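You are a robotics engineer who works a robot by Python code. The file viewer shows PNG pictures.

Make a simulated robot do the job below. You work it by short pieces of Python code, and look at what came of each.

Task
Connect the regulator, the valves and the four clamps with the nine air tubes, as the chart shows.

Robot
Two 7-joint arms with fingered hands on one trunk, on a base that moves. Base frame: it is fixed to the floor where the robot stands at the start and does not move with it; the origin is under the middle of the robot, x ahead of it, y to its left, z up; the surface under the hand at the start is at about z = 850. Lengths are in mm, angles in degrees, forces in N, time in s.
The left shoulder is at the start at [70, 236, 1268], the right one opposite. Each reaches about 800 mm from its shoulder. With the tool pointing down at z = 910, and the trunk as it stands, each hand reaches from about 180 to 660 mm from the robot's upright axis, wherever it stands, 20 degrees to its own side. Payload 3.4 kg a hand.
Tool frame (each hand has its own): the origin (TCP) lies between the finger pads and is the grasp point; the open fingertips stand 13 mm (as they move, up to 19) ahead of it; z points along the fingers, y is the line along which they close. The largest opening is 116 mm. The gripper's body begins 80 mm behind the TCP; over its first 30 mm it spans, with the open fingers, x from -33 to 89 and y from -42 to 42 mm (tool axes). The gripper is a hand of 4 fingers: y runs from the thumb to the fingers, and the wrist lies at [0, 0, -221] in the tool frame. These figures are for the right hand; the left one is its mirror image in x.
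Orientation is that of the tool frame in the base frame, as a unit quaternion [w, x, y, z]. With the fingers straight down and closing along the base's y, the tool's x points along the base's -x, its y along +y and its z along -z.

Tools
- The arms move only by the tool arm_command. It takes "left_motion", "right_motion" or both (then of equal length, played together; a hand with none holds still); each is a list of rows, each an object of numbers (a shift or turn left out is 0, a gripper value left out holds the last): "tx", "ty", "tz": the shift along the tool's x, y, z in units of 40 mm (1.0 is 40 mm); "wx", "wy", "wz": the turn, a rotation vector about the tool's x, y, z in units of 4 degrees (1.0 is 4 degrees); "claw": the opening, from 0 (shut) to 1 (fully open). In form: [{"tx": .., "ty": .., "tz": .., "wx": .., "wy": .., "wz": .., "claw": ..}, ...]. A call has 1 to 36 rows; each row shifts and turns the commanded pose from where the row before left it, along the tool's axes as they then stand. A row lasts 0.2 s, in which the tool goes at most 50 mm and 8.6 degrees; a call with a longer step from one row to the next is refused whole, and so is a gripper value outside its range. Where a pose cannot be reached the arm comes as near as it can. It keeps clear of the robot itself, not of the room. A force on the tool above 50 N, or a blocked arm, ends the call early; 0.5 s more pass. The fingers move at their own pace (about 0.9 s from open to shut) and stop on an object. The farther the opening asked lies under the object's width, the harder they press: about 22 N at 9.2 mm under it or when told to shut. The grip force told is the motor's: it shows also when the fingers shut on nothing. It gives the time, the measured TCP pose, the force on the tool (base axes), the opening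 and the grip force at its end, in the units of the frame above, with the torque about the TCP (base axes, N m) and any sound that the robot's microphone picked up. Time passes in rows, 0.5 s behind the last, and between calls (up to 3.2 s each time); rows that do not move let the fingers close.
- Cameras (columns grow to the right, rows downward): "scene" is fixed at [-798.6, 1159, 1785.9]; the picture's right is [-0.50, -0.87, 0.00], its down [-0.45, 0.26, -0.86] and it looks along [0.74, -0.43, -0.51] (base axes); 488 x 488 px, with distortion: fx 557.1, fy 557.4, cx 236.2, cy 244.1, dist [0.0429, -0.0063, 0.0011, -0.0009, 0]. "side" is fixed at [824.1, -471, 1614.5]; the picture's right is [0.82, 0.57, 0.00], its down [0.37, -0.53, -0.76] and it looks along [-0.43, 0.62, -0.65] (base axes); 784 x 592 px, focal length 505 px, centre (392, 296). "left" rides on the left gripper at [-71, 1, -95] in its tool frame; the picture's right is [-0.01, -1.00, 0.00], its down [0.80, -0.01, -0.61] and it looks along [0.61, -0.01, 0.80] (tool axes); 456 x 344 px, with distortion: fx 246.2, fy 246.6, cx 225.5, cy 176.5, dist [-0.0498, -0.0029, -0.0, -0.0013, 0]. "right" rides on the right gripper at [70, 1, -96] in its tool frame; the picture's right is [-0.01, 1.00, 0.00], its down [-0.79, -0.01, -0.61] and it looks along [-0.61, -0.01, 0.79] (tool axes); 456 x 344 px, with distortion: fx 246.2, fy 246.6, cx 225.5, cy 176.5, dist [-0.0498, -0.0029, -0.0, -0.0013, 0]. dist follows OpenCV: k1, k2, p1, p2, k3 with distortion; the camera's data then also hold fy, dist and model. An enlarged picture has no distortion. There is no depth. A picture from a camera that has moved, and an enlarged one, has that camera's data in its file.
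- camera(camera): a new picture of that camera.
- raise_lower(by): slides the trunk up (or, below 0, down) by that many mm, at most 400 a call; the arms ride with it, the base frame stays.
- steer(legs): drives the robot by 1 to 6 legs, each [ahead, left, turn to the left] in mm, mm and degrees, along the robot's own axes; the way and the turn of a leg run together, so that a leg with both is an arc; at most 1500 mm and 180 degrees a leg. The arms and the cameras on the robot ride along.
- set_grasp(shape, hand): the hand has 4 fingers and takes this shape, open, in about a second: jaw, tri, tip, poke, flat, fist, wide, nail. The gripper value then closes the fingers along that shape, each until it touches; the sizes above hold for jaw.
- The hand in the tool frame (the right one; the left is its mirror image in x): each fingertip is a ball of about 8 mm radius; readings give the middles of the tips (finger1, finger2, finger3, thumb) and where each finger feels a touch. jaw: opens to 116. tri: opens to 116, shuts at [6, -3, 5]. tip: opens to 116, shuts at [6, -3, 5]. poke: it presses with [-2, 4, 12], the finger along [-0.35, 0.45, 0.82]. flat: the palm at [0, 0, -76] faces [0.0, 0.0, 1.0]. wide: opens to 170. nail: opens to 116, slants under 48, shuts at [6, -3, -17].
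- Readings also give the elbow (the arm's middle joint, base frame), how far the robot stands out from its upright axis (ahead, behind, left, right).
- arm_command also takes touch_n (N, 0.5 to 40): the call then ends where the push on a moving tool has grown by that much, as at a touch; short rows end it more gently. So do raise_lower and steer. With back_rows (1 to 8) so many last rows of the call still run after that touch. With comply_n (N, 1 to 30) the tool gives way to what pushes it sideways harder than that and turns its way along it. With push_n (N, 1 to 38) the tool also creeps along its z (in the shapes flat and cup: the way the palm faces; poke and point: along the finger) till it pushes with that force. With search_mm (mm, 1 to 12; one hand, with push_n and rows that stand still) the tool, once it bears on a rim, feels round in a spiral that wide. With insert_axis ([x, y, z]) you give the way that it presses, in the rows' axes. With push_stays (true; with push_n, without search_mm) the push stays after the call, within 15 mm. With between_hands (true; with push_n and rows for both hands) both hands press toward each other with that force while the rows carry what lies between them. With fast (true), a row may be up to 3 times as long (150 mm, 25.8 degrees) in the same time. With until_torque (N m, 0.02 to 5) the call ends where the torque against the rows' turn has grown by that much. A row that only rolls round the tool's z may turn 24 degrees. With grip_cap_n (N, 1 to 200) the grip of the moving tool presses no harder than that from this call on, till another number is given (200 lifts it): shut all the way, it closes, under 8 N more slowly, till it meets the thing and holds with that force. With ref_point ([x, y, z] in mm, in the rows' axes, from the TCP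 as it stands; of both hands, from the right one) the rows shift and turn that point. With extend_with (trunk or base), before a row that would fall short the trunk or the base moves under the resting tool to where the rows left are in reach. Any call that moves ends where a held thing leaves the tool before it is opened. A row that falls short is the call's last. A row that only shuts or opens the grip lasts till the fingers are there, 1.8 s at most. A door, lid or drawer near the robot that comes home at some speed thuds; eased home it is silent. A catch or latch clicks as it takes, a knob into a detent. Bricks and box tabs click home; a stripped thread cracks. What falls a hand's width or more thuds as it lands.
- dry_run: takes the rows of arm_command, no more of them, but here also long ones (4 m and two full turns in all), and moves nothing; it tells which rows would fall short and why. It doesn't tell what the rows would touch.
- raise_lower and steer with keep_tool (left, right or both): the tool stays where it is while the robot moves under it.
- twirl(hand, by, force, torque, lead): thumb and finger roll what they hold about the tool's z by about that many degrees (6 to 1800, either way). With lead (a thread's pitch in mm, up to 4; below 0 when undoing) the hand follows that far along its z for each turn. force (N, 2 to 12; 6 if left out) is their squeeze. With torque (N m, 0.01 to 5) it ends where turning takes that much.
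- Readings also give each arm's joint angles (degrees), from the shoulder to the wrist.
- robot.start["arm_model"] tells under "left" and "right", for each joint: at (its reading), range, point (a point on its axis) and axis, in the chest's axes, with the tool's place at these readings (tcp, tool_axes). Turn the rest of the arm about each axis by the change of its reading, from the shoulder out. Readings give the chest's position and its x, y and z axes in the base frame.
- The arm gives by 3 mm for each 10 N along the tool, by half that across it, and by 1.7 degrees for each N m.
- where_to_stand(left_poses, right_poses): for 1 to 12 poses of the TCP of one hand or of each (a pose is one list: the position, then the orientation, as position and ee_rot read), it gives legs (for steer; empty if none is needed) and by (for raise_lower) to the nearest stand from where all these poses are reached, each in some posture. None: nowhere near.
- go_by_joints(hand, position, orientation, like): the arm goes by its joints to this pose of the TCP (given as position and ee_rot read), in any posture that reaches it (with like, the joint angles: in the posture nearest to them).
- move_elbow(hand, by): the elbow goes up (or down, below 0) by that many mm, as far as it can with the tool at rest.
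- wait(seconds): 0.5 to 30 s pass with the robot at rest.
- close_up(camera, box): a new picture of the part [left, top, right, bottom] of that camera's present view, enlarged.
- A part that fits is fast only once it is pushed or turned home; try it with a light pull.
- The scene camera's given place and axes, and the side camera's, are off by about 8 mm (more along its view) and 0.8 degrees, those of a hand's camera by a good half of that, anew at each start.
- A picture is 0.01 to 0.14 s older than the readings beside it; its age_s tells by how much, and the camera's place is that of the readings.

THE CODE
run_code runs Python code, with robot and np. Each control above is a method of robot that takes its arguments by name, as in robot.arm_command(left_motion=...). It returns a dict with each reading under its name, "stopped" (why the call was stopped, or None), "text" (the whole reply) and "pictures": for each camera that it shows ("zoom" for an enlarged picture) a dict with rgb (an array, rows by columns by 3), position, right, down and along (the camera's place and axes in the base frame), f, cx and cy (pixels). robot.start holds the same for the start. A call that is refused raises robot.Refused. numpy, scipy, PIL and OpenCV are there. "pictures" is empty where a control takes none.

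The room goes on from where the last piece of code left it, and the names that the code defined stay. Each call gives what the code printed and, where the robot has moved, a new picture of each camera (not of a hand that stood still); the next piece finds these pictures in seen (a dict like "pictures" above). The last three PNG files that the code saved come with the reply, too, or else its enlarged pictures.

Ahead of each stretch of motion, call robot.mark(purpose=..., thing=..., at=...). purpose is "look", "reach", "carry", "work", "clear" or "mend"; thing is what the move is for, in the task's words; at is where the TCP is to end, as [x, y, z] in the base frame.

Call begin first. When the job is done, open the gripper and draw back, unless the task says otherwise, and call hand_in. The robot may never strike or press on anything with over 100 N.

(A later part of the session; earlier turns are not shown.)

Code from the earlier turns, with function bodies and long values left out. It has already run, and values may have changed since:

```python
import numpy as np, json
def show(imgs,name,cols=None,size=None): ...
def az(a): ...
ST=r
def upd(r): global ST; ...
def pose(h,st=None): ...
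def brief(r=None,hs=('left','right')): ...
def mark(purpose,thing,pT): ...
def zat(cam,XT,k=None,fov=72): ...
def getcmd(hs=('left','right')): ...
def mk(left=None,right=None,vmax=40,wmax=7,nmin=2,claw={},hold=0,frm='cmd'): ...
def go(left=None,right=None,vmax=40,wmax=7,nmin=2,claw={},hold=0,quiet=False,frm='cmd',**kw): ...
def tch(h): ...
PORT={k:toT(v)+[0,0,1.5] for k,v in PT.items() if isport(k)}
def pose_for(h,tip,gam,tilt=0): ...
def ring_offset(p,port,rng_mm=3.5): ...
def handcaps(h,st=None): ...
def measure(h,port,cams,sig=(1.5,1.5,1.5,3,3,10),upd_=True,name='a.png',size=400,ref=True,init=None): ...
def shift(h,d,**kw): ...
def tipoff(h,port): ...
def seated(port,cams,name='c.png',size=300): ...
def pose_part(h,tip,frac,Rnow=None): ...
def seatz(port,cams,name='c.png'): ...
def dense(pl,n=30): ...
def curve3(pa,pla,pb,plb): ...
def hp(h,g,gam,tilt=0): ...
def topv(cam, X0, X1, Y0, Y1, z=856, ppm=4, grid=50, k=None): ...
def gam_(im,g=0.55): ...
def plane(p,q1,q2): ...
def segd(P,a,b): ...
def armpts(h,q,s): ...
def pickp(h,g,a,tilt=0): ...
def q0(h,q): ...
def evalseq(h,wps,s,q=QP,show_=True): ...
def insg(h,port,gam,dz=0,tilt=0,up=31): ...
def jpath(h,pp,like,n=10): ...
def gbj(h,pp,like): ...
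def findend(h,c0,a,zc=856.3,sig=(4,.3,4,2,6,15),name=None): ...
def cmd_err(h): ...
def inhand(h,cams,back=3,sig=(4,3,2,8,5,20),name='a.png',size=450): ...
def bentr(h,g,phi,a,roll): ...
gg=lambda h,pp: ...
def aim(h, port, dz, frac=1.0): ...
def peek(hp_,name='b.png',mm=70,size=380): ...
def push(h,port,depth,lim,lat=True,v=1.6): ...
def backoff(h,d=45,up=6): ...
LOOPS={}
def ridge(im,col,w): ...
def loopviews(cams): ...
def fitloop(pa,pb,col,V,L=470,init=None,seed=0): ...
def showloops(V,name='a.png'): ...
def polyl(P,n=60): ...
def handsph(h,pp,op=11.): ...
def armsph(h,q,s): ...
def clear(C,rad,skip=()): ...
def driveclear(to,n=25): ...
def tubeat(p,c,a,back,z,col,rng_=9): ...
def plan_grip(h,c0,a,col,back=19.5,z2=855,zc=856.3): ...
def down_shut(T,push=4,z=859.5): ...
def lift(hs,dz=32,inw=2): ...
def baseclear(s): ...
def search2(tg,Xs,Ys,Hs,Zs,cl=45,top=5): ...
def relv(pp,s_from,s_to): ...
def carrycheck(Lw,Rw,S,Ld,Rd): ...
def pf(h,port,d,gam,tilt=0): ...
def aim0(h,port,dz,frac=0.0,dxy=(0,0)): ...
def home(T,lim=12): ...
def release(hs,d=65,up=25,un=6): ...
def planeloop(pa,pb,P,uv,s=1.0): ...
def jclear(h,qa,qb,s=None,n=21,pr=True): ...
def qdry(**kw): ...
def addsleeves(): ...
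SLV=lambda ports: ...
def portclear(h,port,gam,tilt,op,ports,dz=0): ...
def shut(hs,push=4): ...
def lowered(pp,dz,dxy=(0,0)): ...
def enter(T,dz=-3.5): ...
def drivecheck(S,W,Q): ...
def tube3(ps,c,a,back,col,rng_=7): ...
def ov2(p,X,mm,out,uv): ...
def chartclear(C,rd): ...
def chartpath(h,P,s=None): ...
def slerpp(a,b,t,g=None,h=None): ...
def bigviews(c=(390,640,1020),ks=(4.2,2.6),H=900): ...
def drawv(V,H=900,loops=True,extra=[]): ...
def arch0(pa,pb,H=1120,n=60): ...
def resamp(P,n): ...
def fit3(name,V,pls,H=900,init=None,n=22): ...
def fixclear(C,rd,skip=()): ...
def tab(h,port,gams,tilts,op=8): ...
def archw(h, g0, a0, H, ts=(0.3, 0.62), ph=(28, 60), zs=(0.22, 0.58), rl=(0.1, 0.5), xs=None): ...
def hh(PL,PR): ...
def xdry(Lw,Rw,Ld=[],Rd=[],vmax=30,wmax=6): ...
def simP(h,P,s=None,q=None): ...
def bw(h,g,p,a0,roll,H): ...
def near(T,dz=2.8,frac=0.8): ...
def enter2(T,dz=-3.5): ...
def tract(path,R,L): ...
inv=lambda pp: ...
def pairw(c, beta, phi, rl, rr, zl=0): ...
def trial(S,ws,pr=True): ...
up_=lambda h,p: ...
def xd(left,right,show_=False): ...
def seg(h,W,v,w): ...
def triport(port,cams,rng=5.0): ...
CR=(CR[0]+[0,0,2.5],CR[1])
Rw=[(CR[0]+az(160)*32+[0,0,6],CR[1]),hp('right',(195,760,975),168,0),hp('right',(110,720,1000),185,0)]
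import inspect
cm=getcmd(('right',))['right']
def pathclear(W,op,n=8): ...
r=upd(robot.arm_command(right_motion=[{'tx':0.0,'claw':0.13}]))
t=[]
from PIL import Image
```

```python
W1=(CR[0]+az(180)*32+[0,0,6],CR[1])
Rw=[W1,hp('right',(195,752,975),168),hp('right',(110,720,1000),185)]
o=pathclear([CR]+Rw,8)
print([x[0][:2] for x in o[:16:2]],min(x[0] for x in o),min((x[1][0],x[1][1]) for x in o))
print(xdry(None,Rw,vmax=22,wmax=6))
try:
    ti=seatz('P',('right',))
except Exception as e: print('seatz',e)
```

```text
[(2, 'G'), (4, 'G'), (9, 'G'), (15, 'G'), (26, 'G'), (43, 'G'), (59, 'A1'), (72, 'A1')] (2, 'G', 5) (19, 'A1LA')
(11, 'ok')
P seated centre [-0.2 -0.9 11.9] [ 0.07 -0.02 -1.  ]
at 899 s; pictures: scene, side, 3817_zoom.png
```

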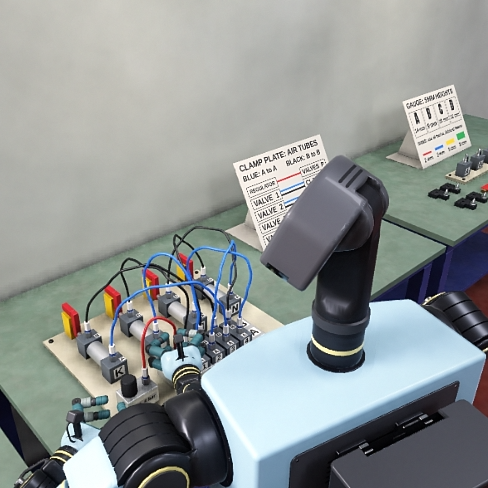

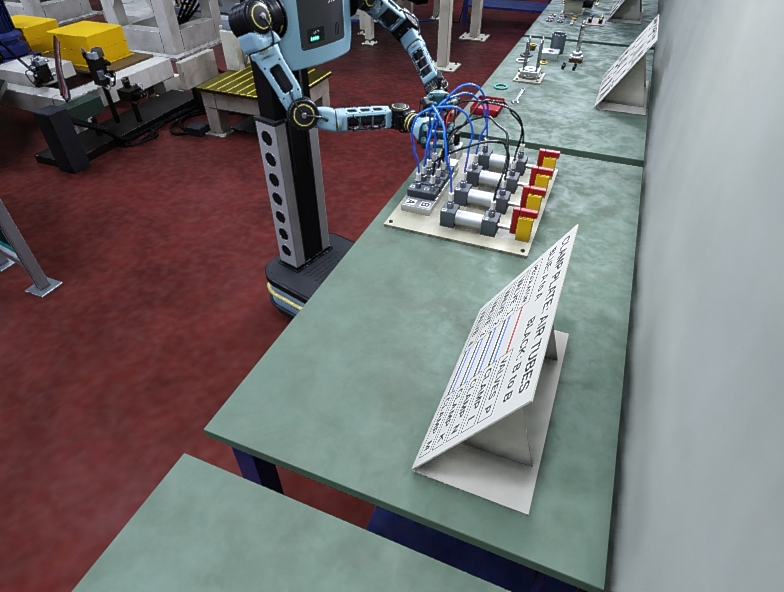

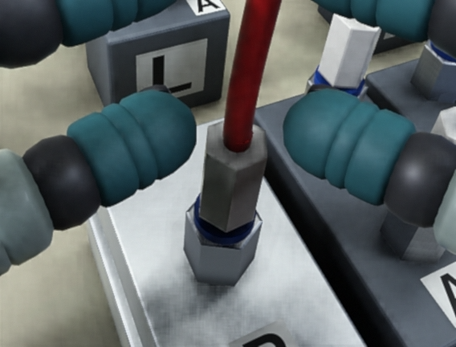

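```python
r=go(right=Rw,vmax=22,wmax=6)
t=[]
for cam in ('left','scene'):
    for port in ('P','G'):
        p=zat(cam,PORT[port]+[0,0,12],fov=70)
        if p is not None: t.append(p['rgb'])
show([np.array(Image.fromarray(x).resize((480,480))) for x in t],'c.png',4)
```

```text
t 902.0 stand [-273.2  883.3  -14.  1269.5] stopped: None []
  right g [109.5 719.  999.3] f [-0.004, 0.0, -1.0] u [ 1.    0.09 -0.  ] F [-1.  -0.4  0.2] T [0.   0.01 0.03] w 15.5 0.0 q [ -4.  41. -56. 127. 108.  44.   0.]
at 902 s; pictures: scene, right, left, side, c.png
```

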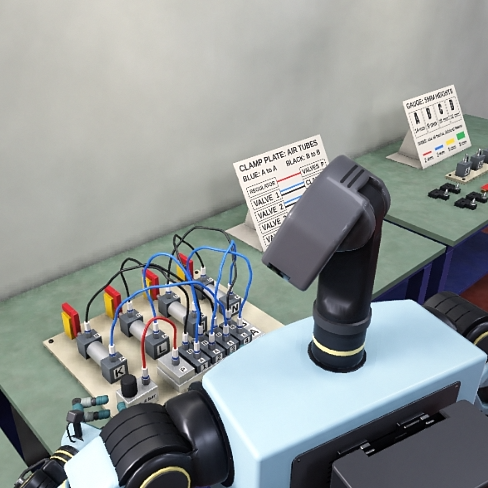

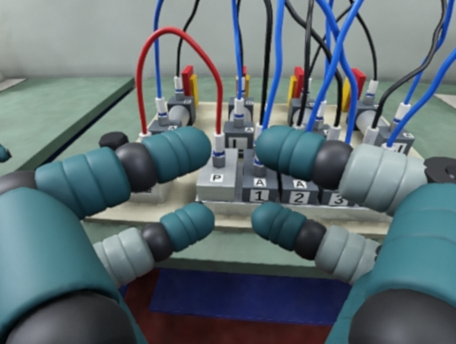

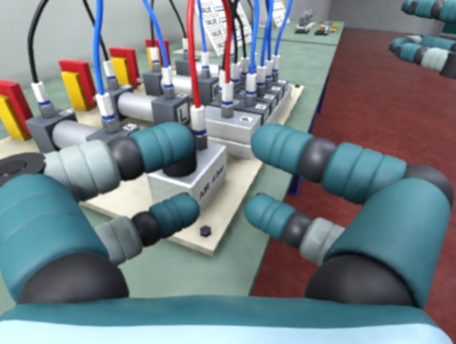

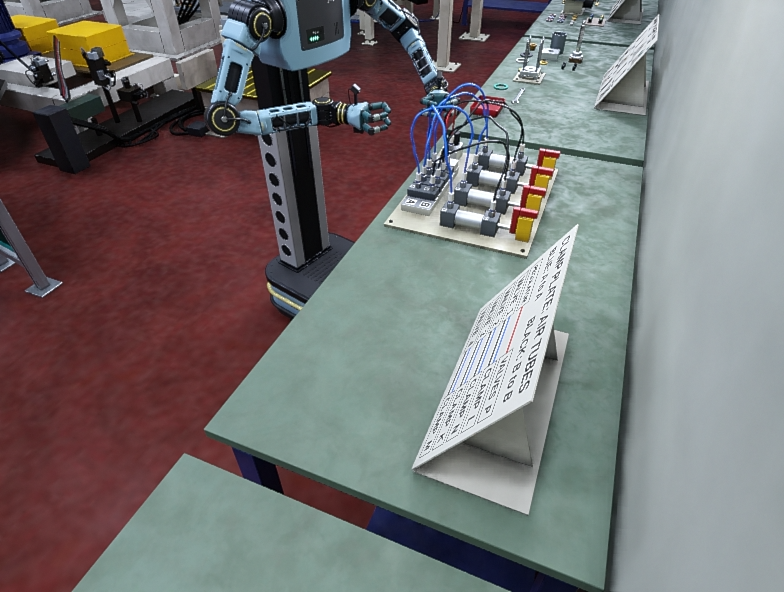

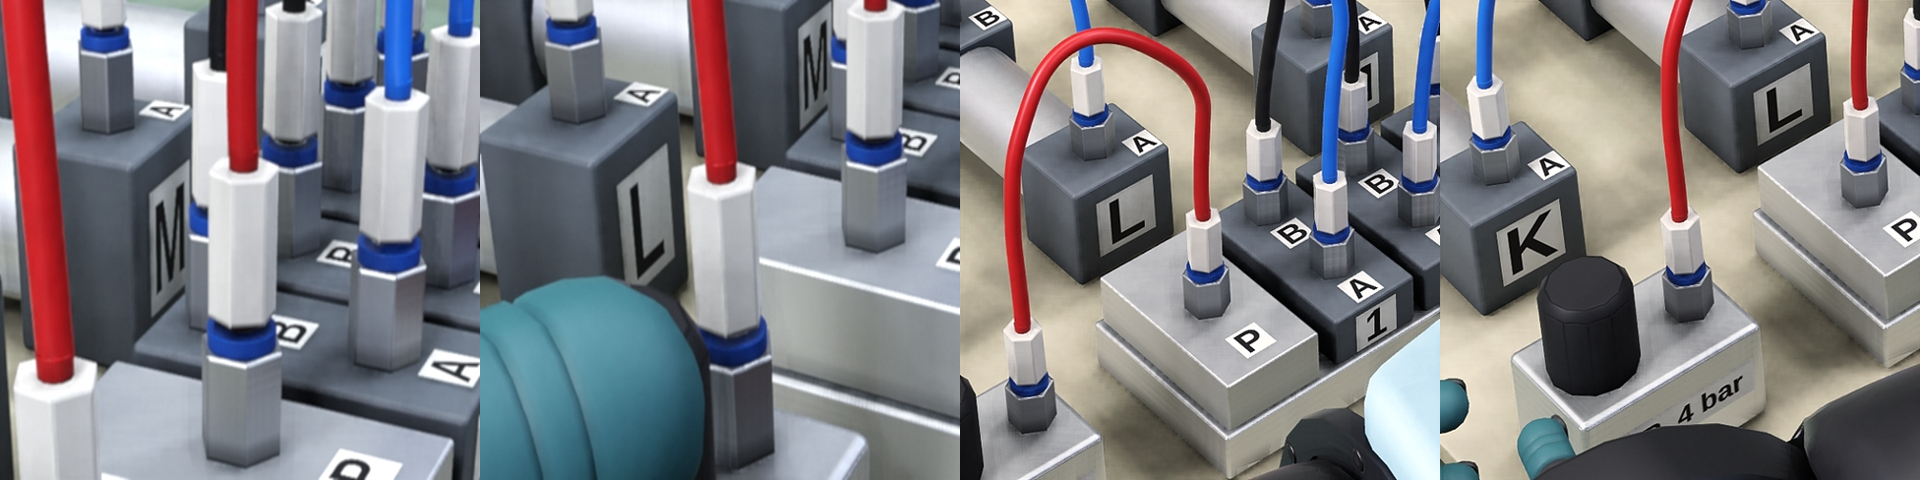

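```python
from PIL import ImageDraw
print({k:v.round(1).tolist() for k,v in PORT.items()})
def sheet(cam,name,fov=55):
    t=[]
    for k in PORT:
        try: p=zat(cam,PORT[k]+[0,0,8],fov=fov)
        except Exception as e: p=None
        if p is None: im=Image.new('RGB',(320,320))
        else: im=Image.fromarray(p['rgb']).resize((320,320))
        ImageDraw.Draw(im).text((5,5),k,fill=(255,0,255)); t.append(np.array(im))
    show(t,name,6)
sheet('scene','s1.png'); sheet('side','s2.png'); sheet('left','s3.png')
```

```text
{'A1': [270.6, 697.4, 924.9], 'A2': [270.6, 652.5, 924.9], 'A3': [270.7, 607.4, 924.9], 'A4': [270.9, 562.2, 924.8], 'B1': [312.4, 697.4, 924.9], 'B2': [312.7, 652.4, 924.9], 'B3': [312.8, 607.3, 924.9], 'B4': [312.9, 562.1, 924.9], 'G': [280.9, 832.4, 925.0], 'KA': [388.4, 847.4, 927.6], 'KB': [500.4, 847.3, 927.6], 'LA': [388.7, 727.3, 927.6], 'LB': [500.6, 727.4, 927.6], 'MA': [388.9, 607.3, 927.7], 'MB': [500.7, 607.5, 927.7], 'NA': [388.7, 487.4, 927.7], 'NB': [500.7, 487.5, 927.7], 'P': [285.5, 747.5, 925.0]}
at 902 s; pictures: s1.png, s2.png, s3.png
```

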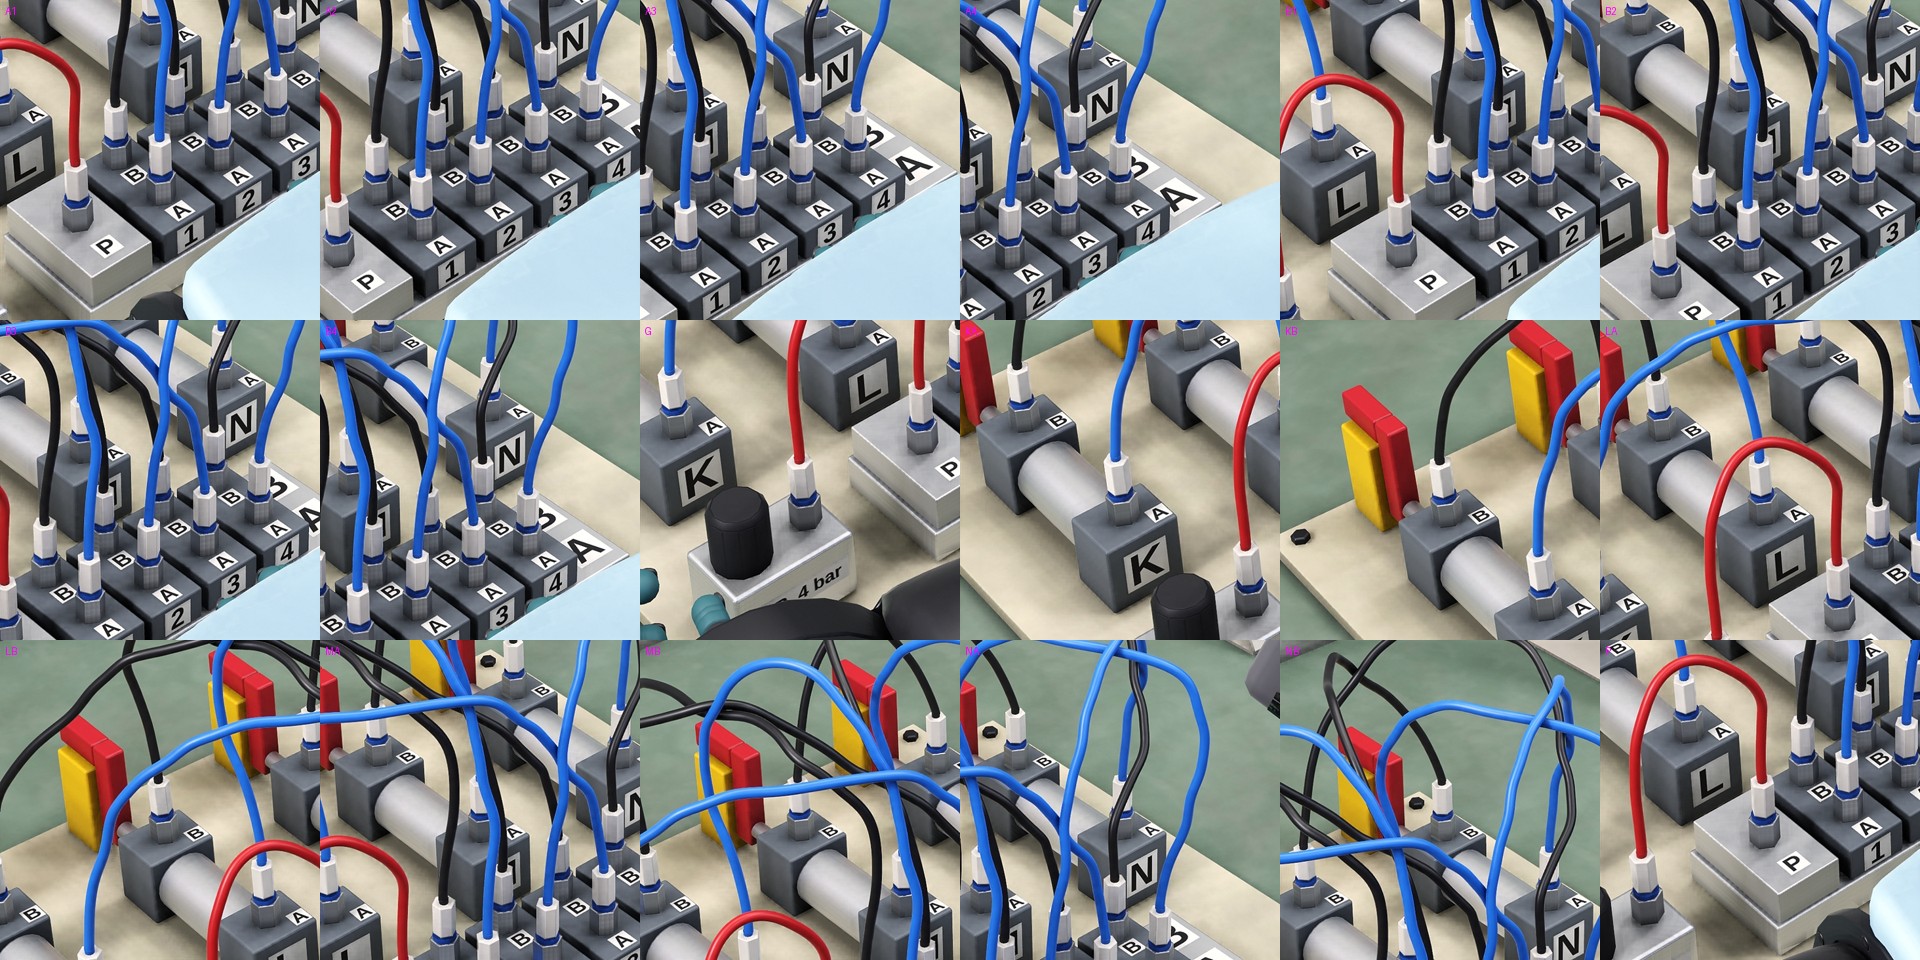

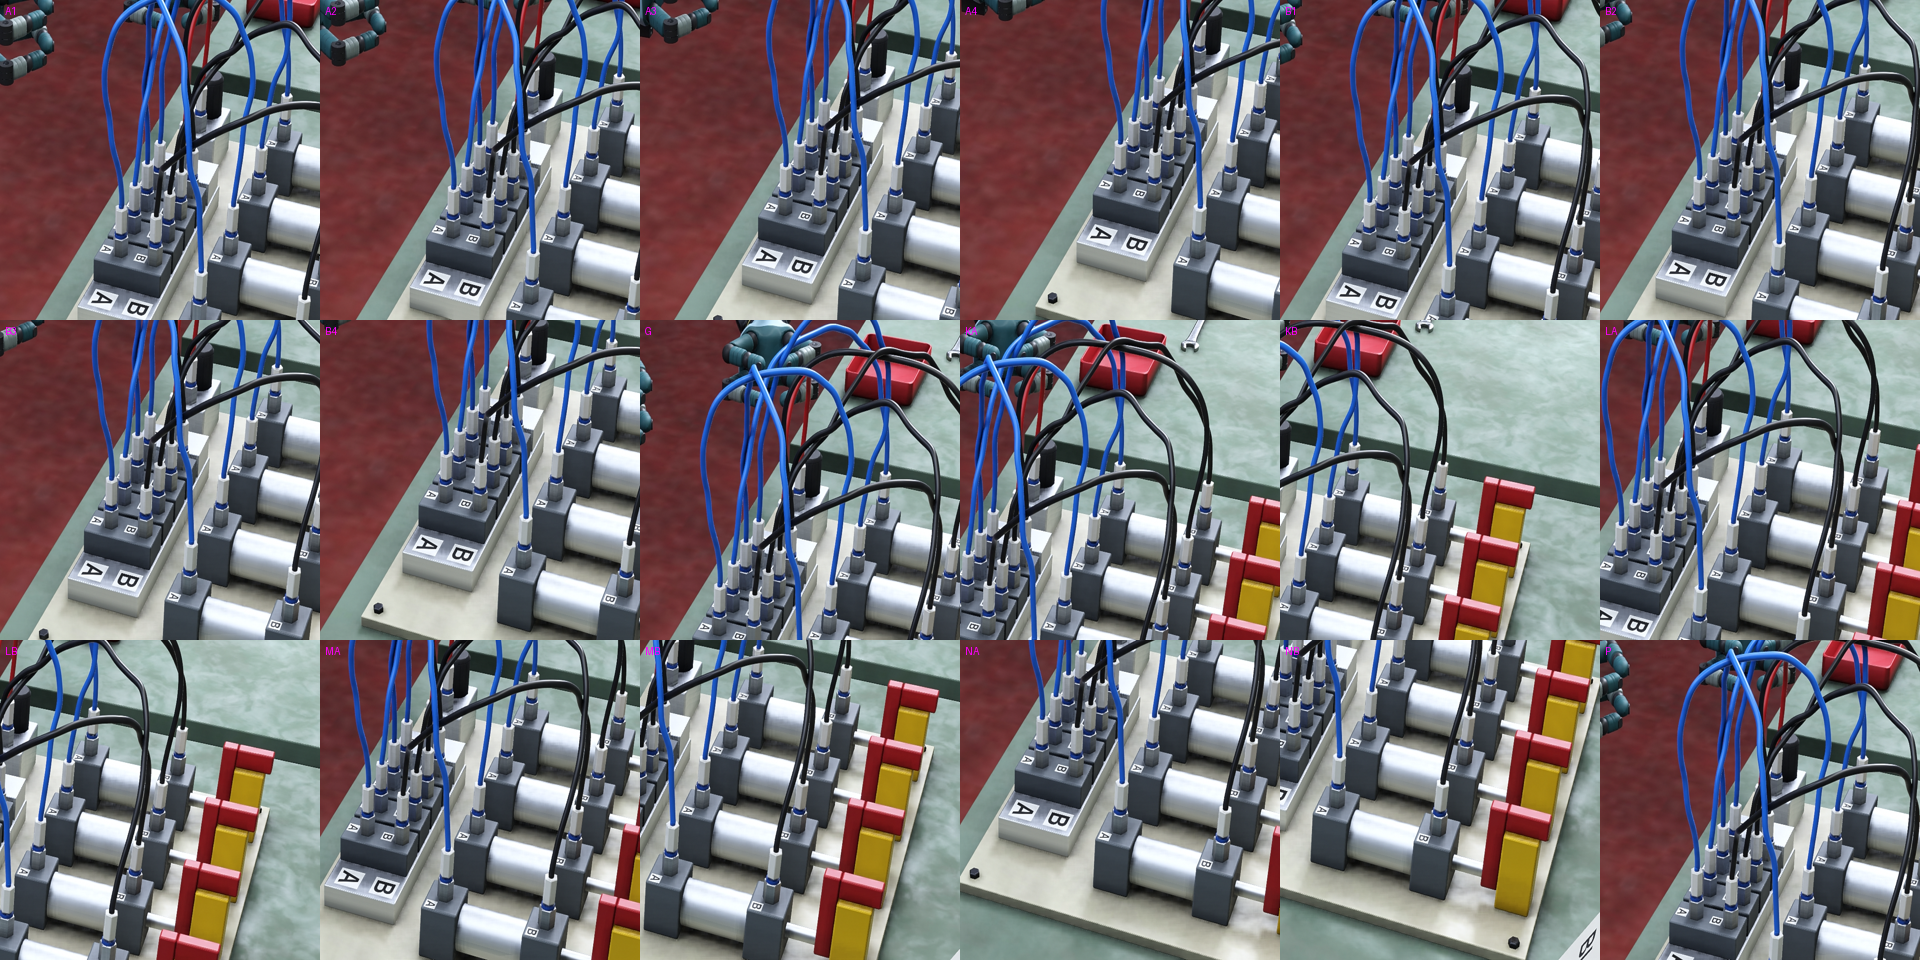

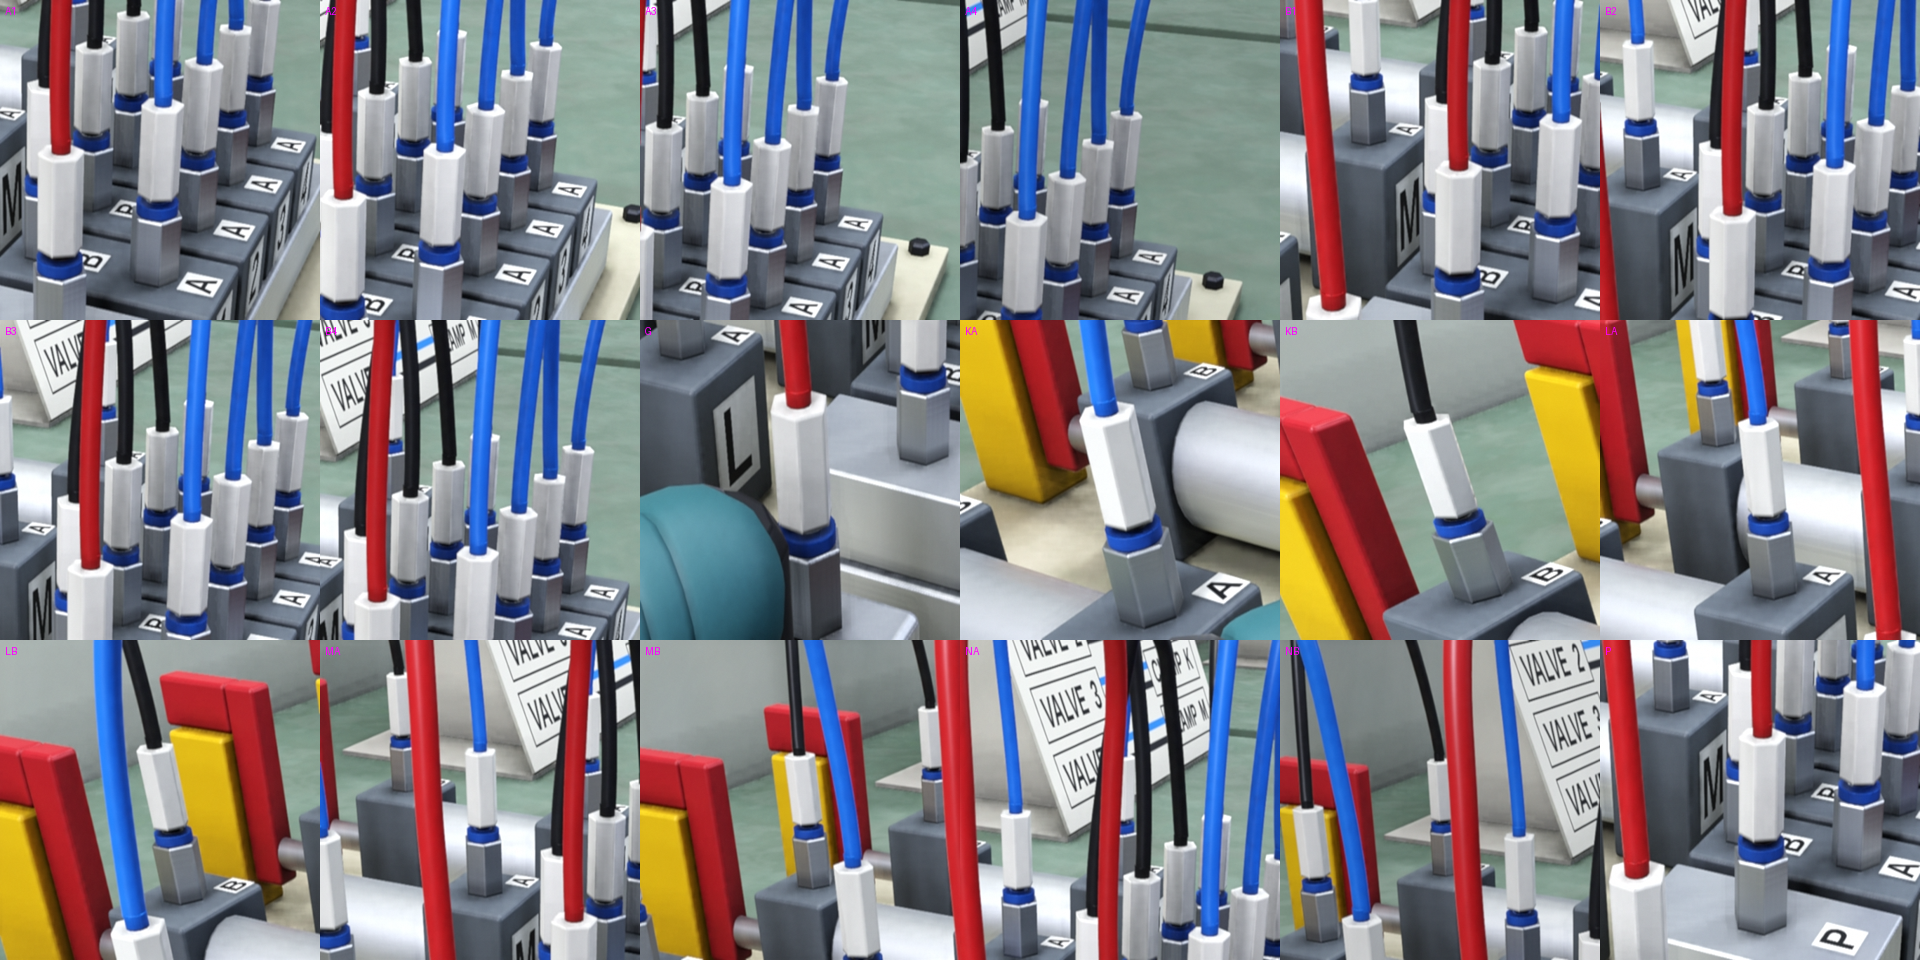

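```python
a=robot.close_up(camera='side',box=[400,210,600,520])['pictures']['zoom']['rgb']
b=robot.close_up(camera='scene',box=[40,215,280,405])['pictures']['zoom']['rgb']
c=robot.close_up(camera='side',box=[380,70,570,260])['pictures']['zoom']['rgb']
Image.fromarray(a).rotate(-75,expand=True,resample=Image.BICUBIC).save('ch.png')
Image.fromarray(b).resize((b.shape[1]*2,b.shape[0]*2),Image.BICUBIC).save('sc.png')
Image.fromarray(c).resize((c.shape[1]*2,c.shape[0]*2),Image.BICUBIC).save('sd.png')
Lf=[hp('left',(110,985,1000),125,0)]
Rf=[hp('right',(85,705,1010),185,0)]
print(xdry(Lf,Rf,vmax=20,wmax=5))
cm=getcmd(); 
for t in np.linspace(0,1,6):
    p=(cm['left'][0]*(1-t)+Lf[0][0]*t, cm['left'][1] if t<.5 else Lf[0][1])
    C,rd=handsph('left',p,11+47*t); print(round(t,1),fixclear(C,rd),clear(C,rd)[:2],(C[:,2]-rd).min().round())
```

```text
(8, 'ok')
0.0 (80, 'knob', 27) (195, 'A3KA') 920.0
0.2 (95, 'knob', 27) (209, 'A3KA') 929.0
0.4 (110, 'knob', 27) (222, 'A3KA') 938.0
0.6 (135, 'knob', 27) (246, 'A3KA') 947.0
0.8 (152, 'knob', 27) (261, 'A3KA') 956.0
1.0 (169, 'knob', 27) (276, 'A3KA') 965.0
at 902 s; pictures: scene, side, ch.png, sc.png, sd.png
```

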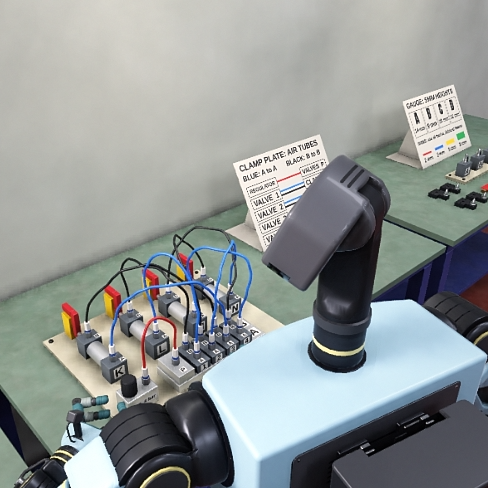

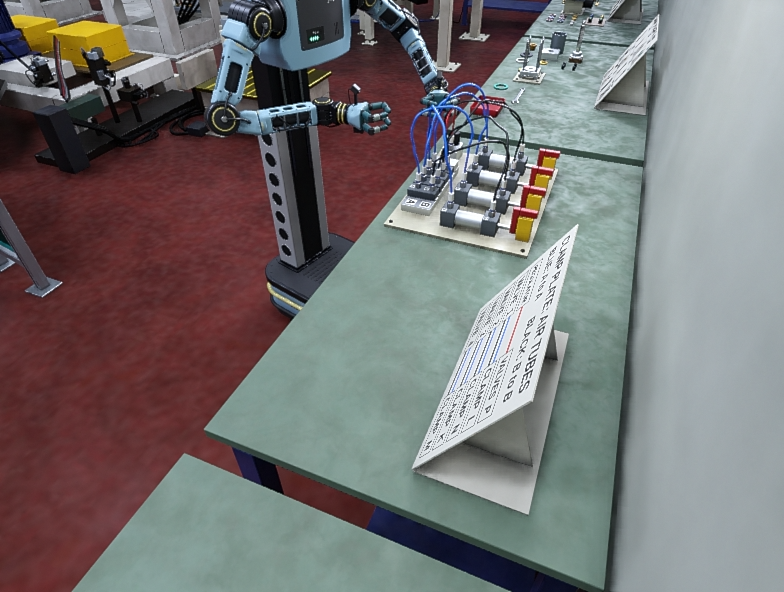

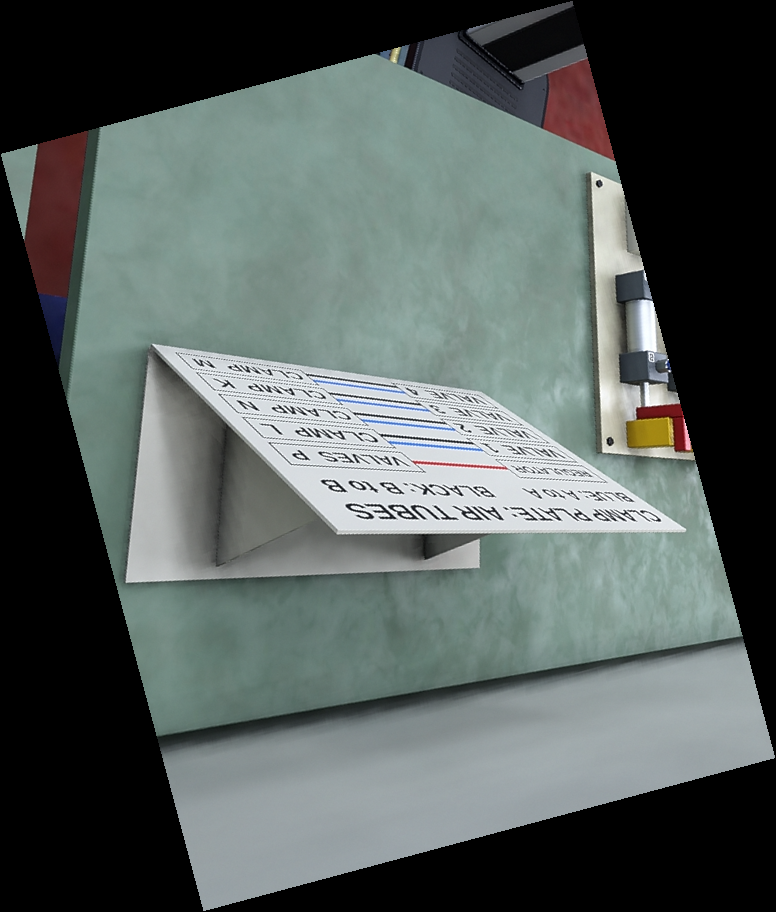

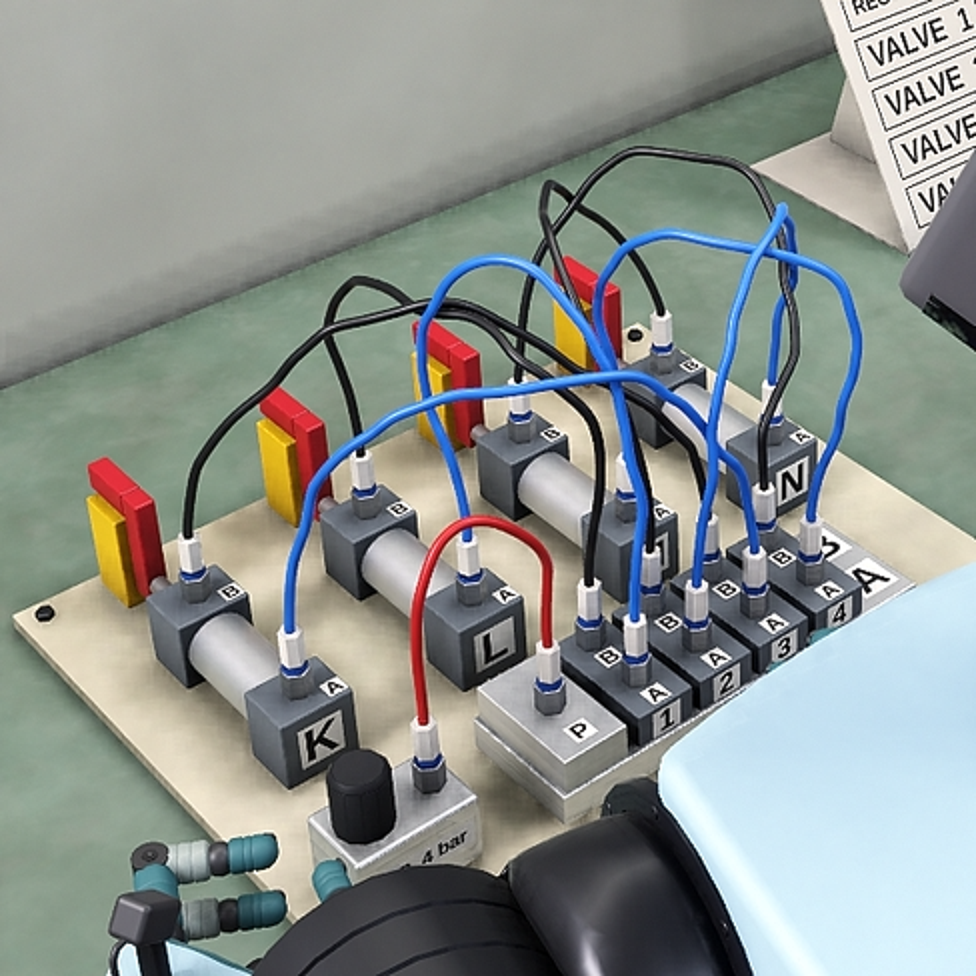

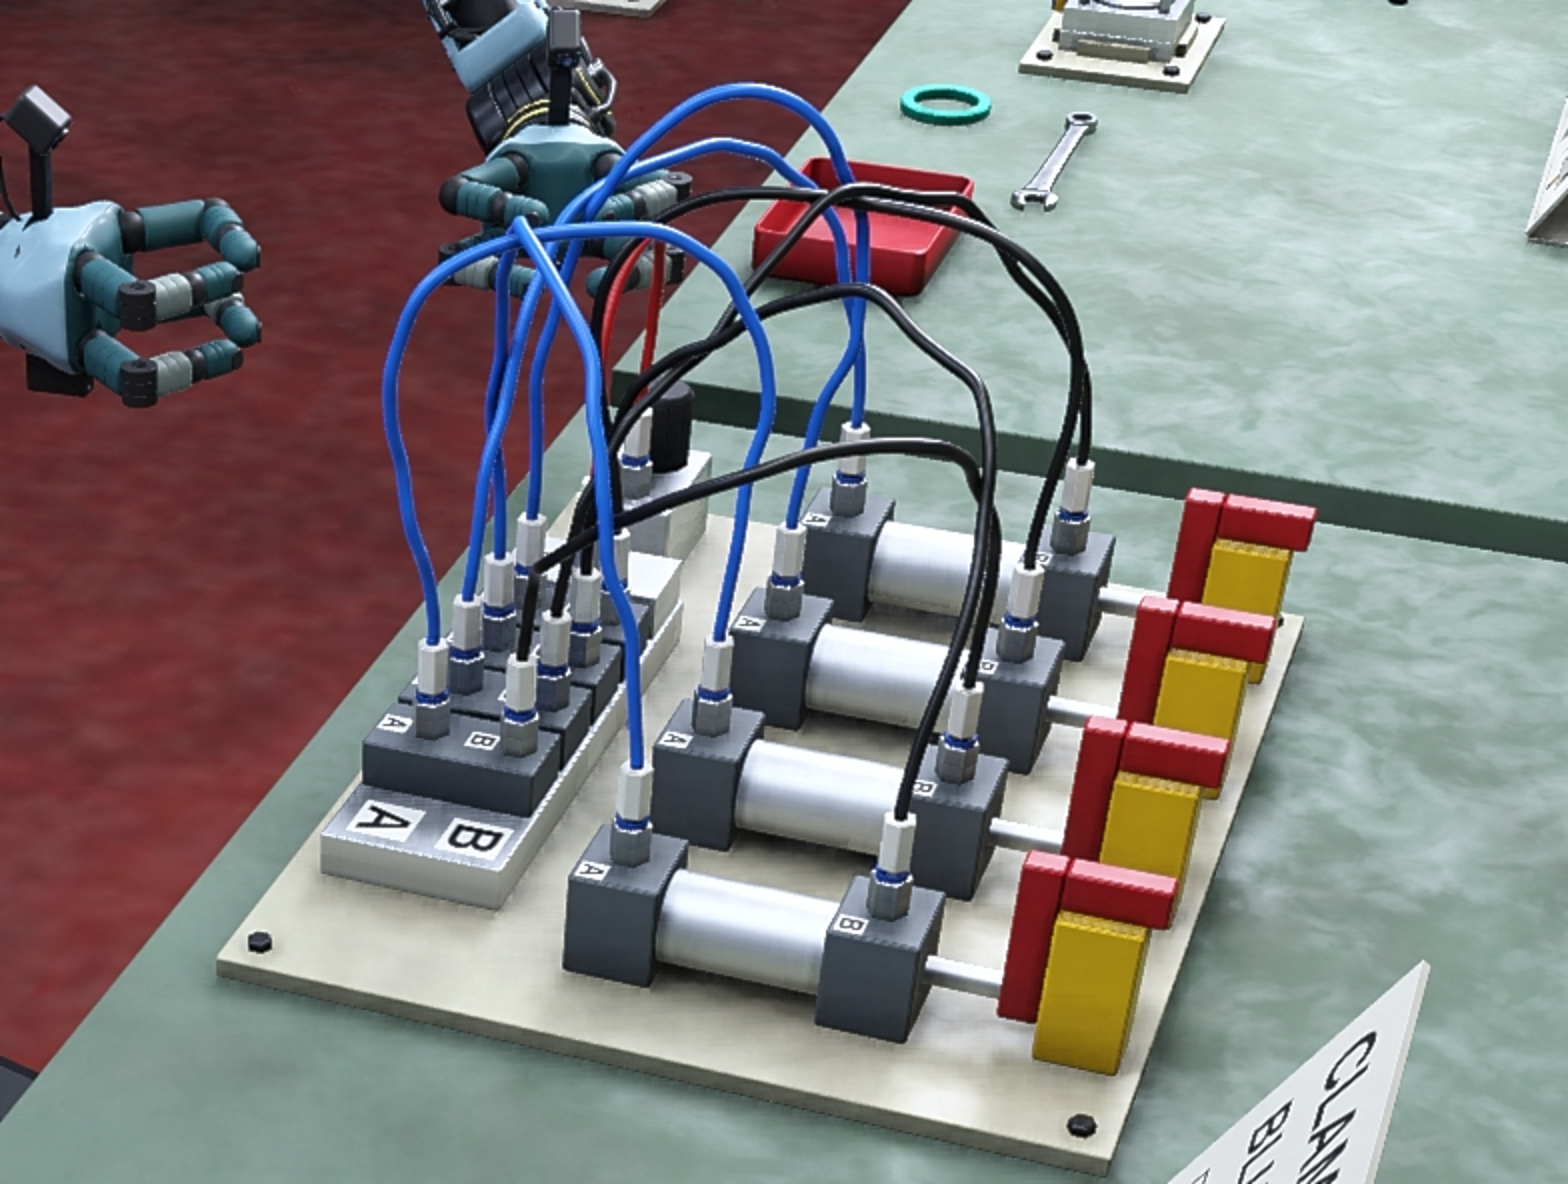

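```python
rows,P=mk(left=Lf,right=Rf,vmax=20,wmax=5)
for k,v in rows.items():
    for i,x in enumerate(v): x['claw']=1.0
print(len(rows['left_motion']))
mark('clear','air tubes',Lf[0][0])
r=upd(robot.arm_command(**rows)); brief(r,['left','right'])
b=robot.close_up(camera='scene',box=[40,215,280,405])['pictures']['zoom']['rgb']
Image.fromarray(b).resize((b.shape[1]*2,b.shape[0]*2),Image.BICUBIC).save('sc.png')
```

```text
8
t 904.7 stand [-273.2  883.3  -14.  1270. ] stopped: None []
  left g [ 109.4  984.9 1000.2] f [-0.003, 0.006, -1.0] u [ 0.58 -0.82 -0.01] F [-0.2 -0.6  0.3] T [ 0.03 -0.01  0.02] w 114.7 0.1 q [-58.  58.   5. 131.  24.  25. 100.]
  right g [  83.9  703.6 1009.8] f [-0.001, 0.0, -1.0] u [ 1.    0.09 -0.  ] F [-0.2  0.9  0.7] T [ 0.02 -0.01  0.03] w 115.4 0.1 q [ -8.  47. -55. 133. 106.  46.   2.]
at 905 s; pictures: scene, right, left, side, sc.png
```

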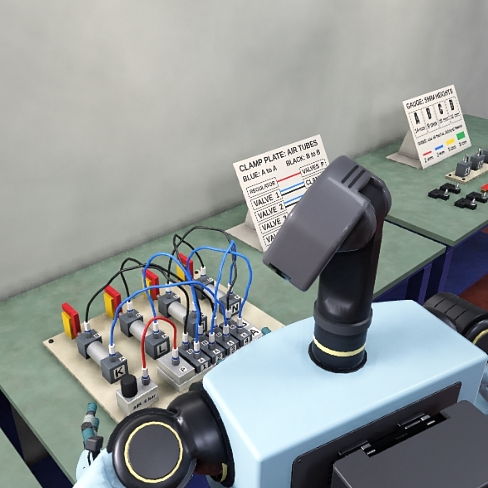

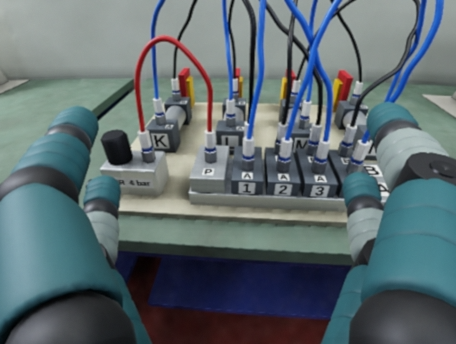

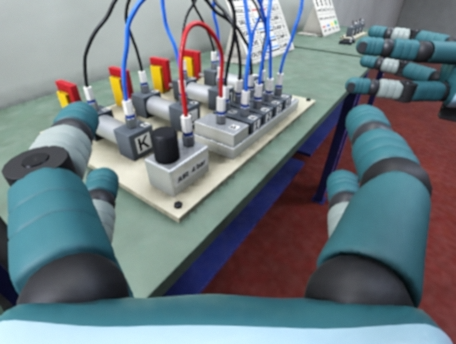

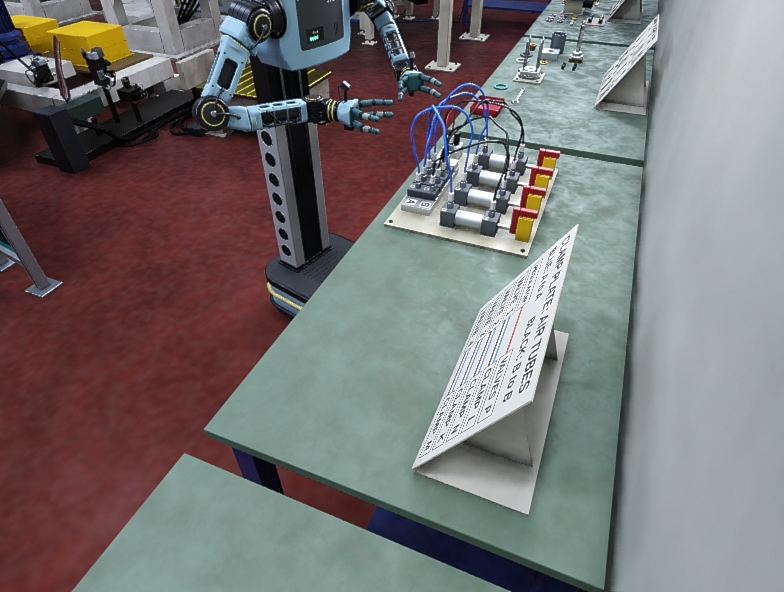

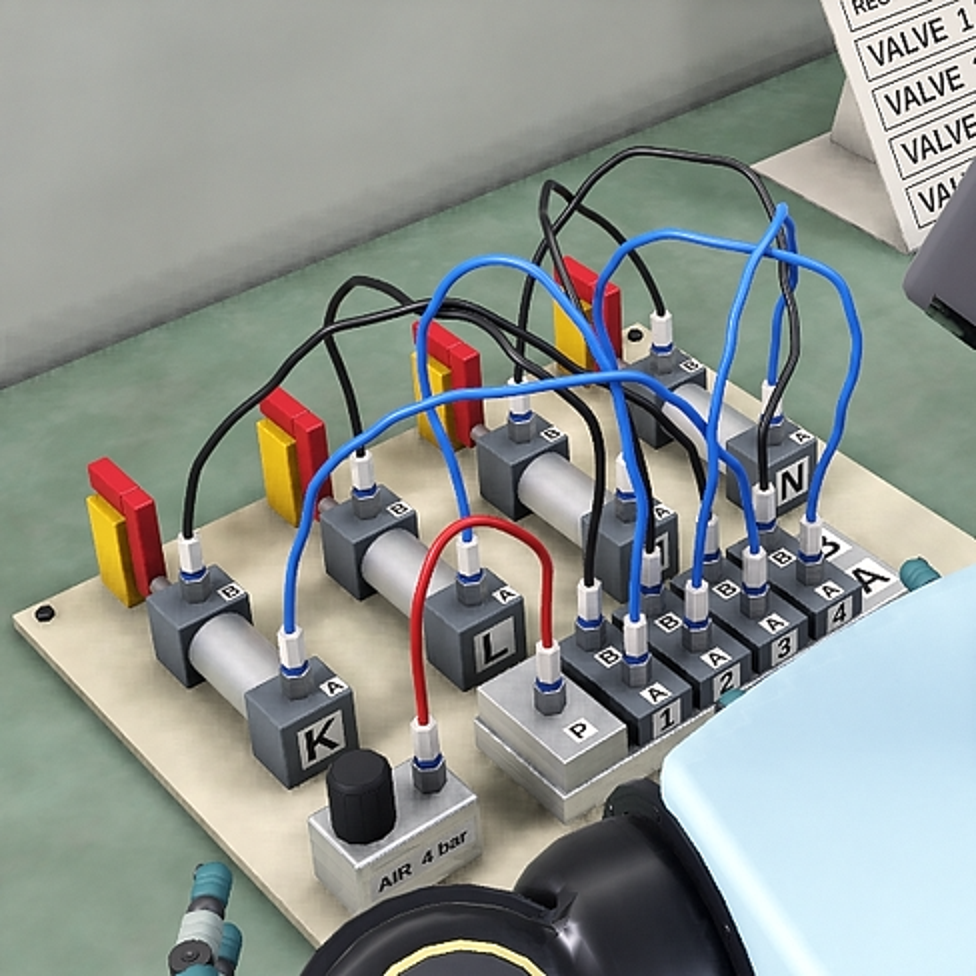

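Request:
hand_in()

```text
Handed in.
```

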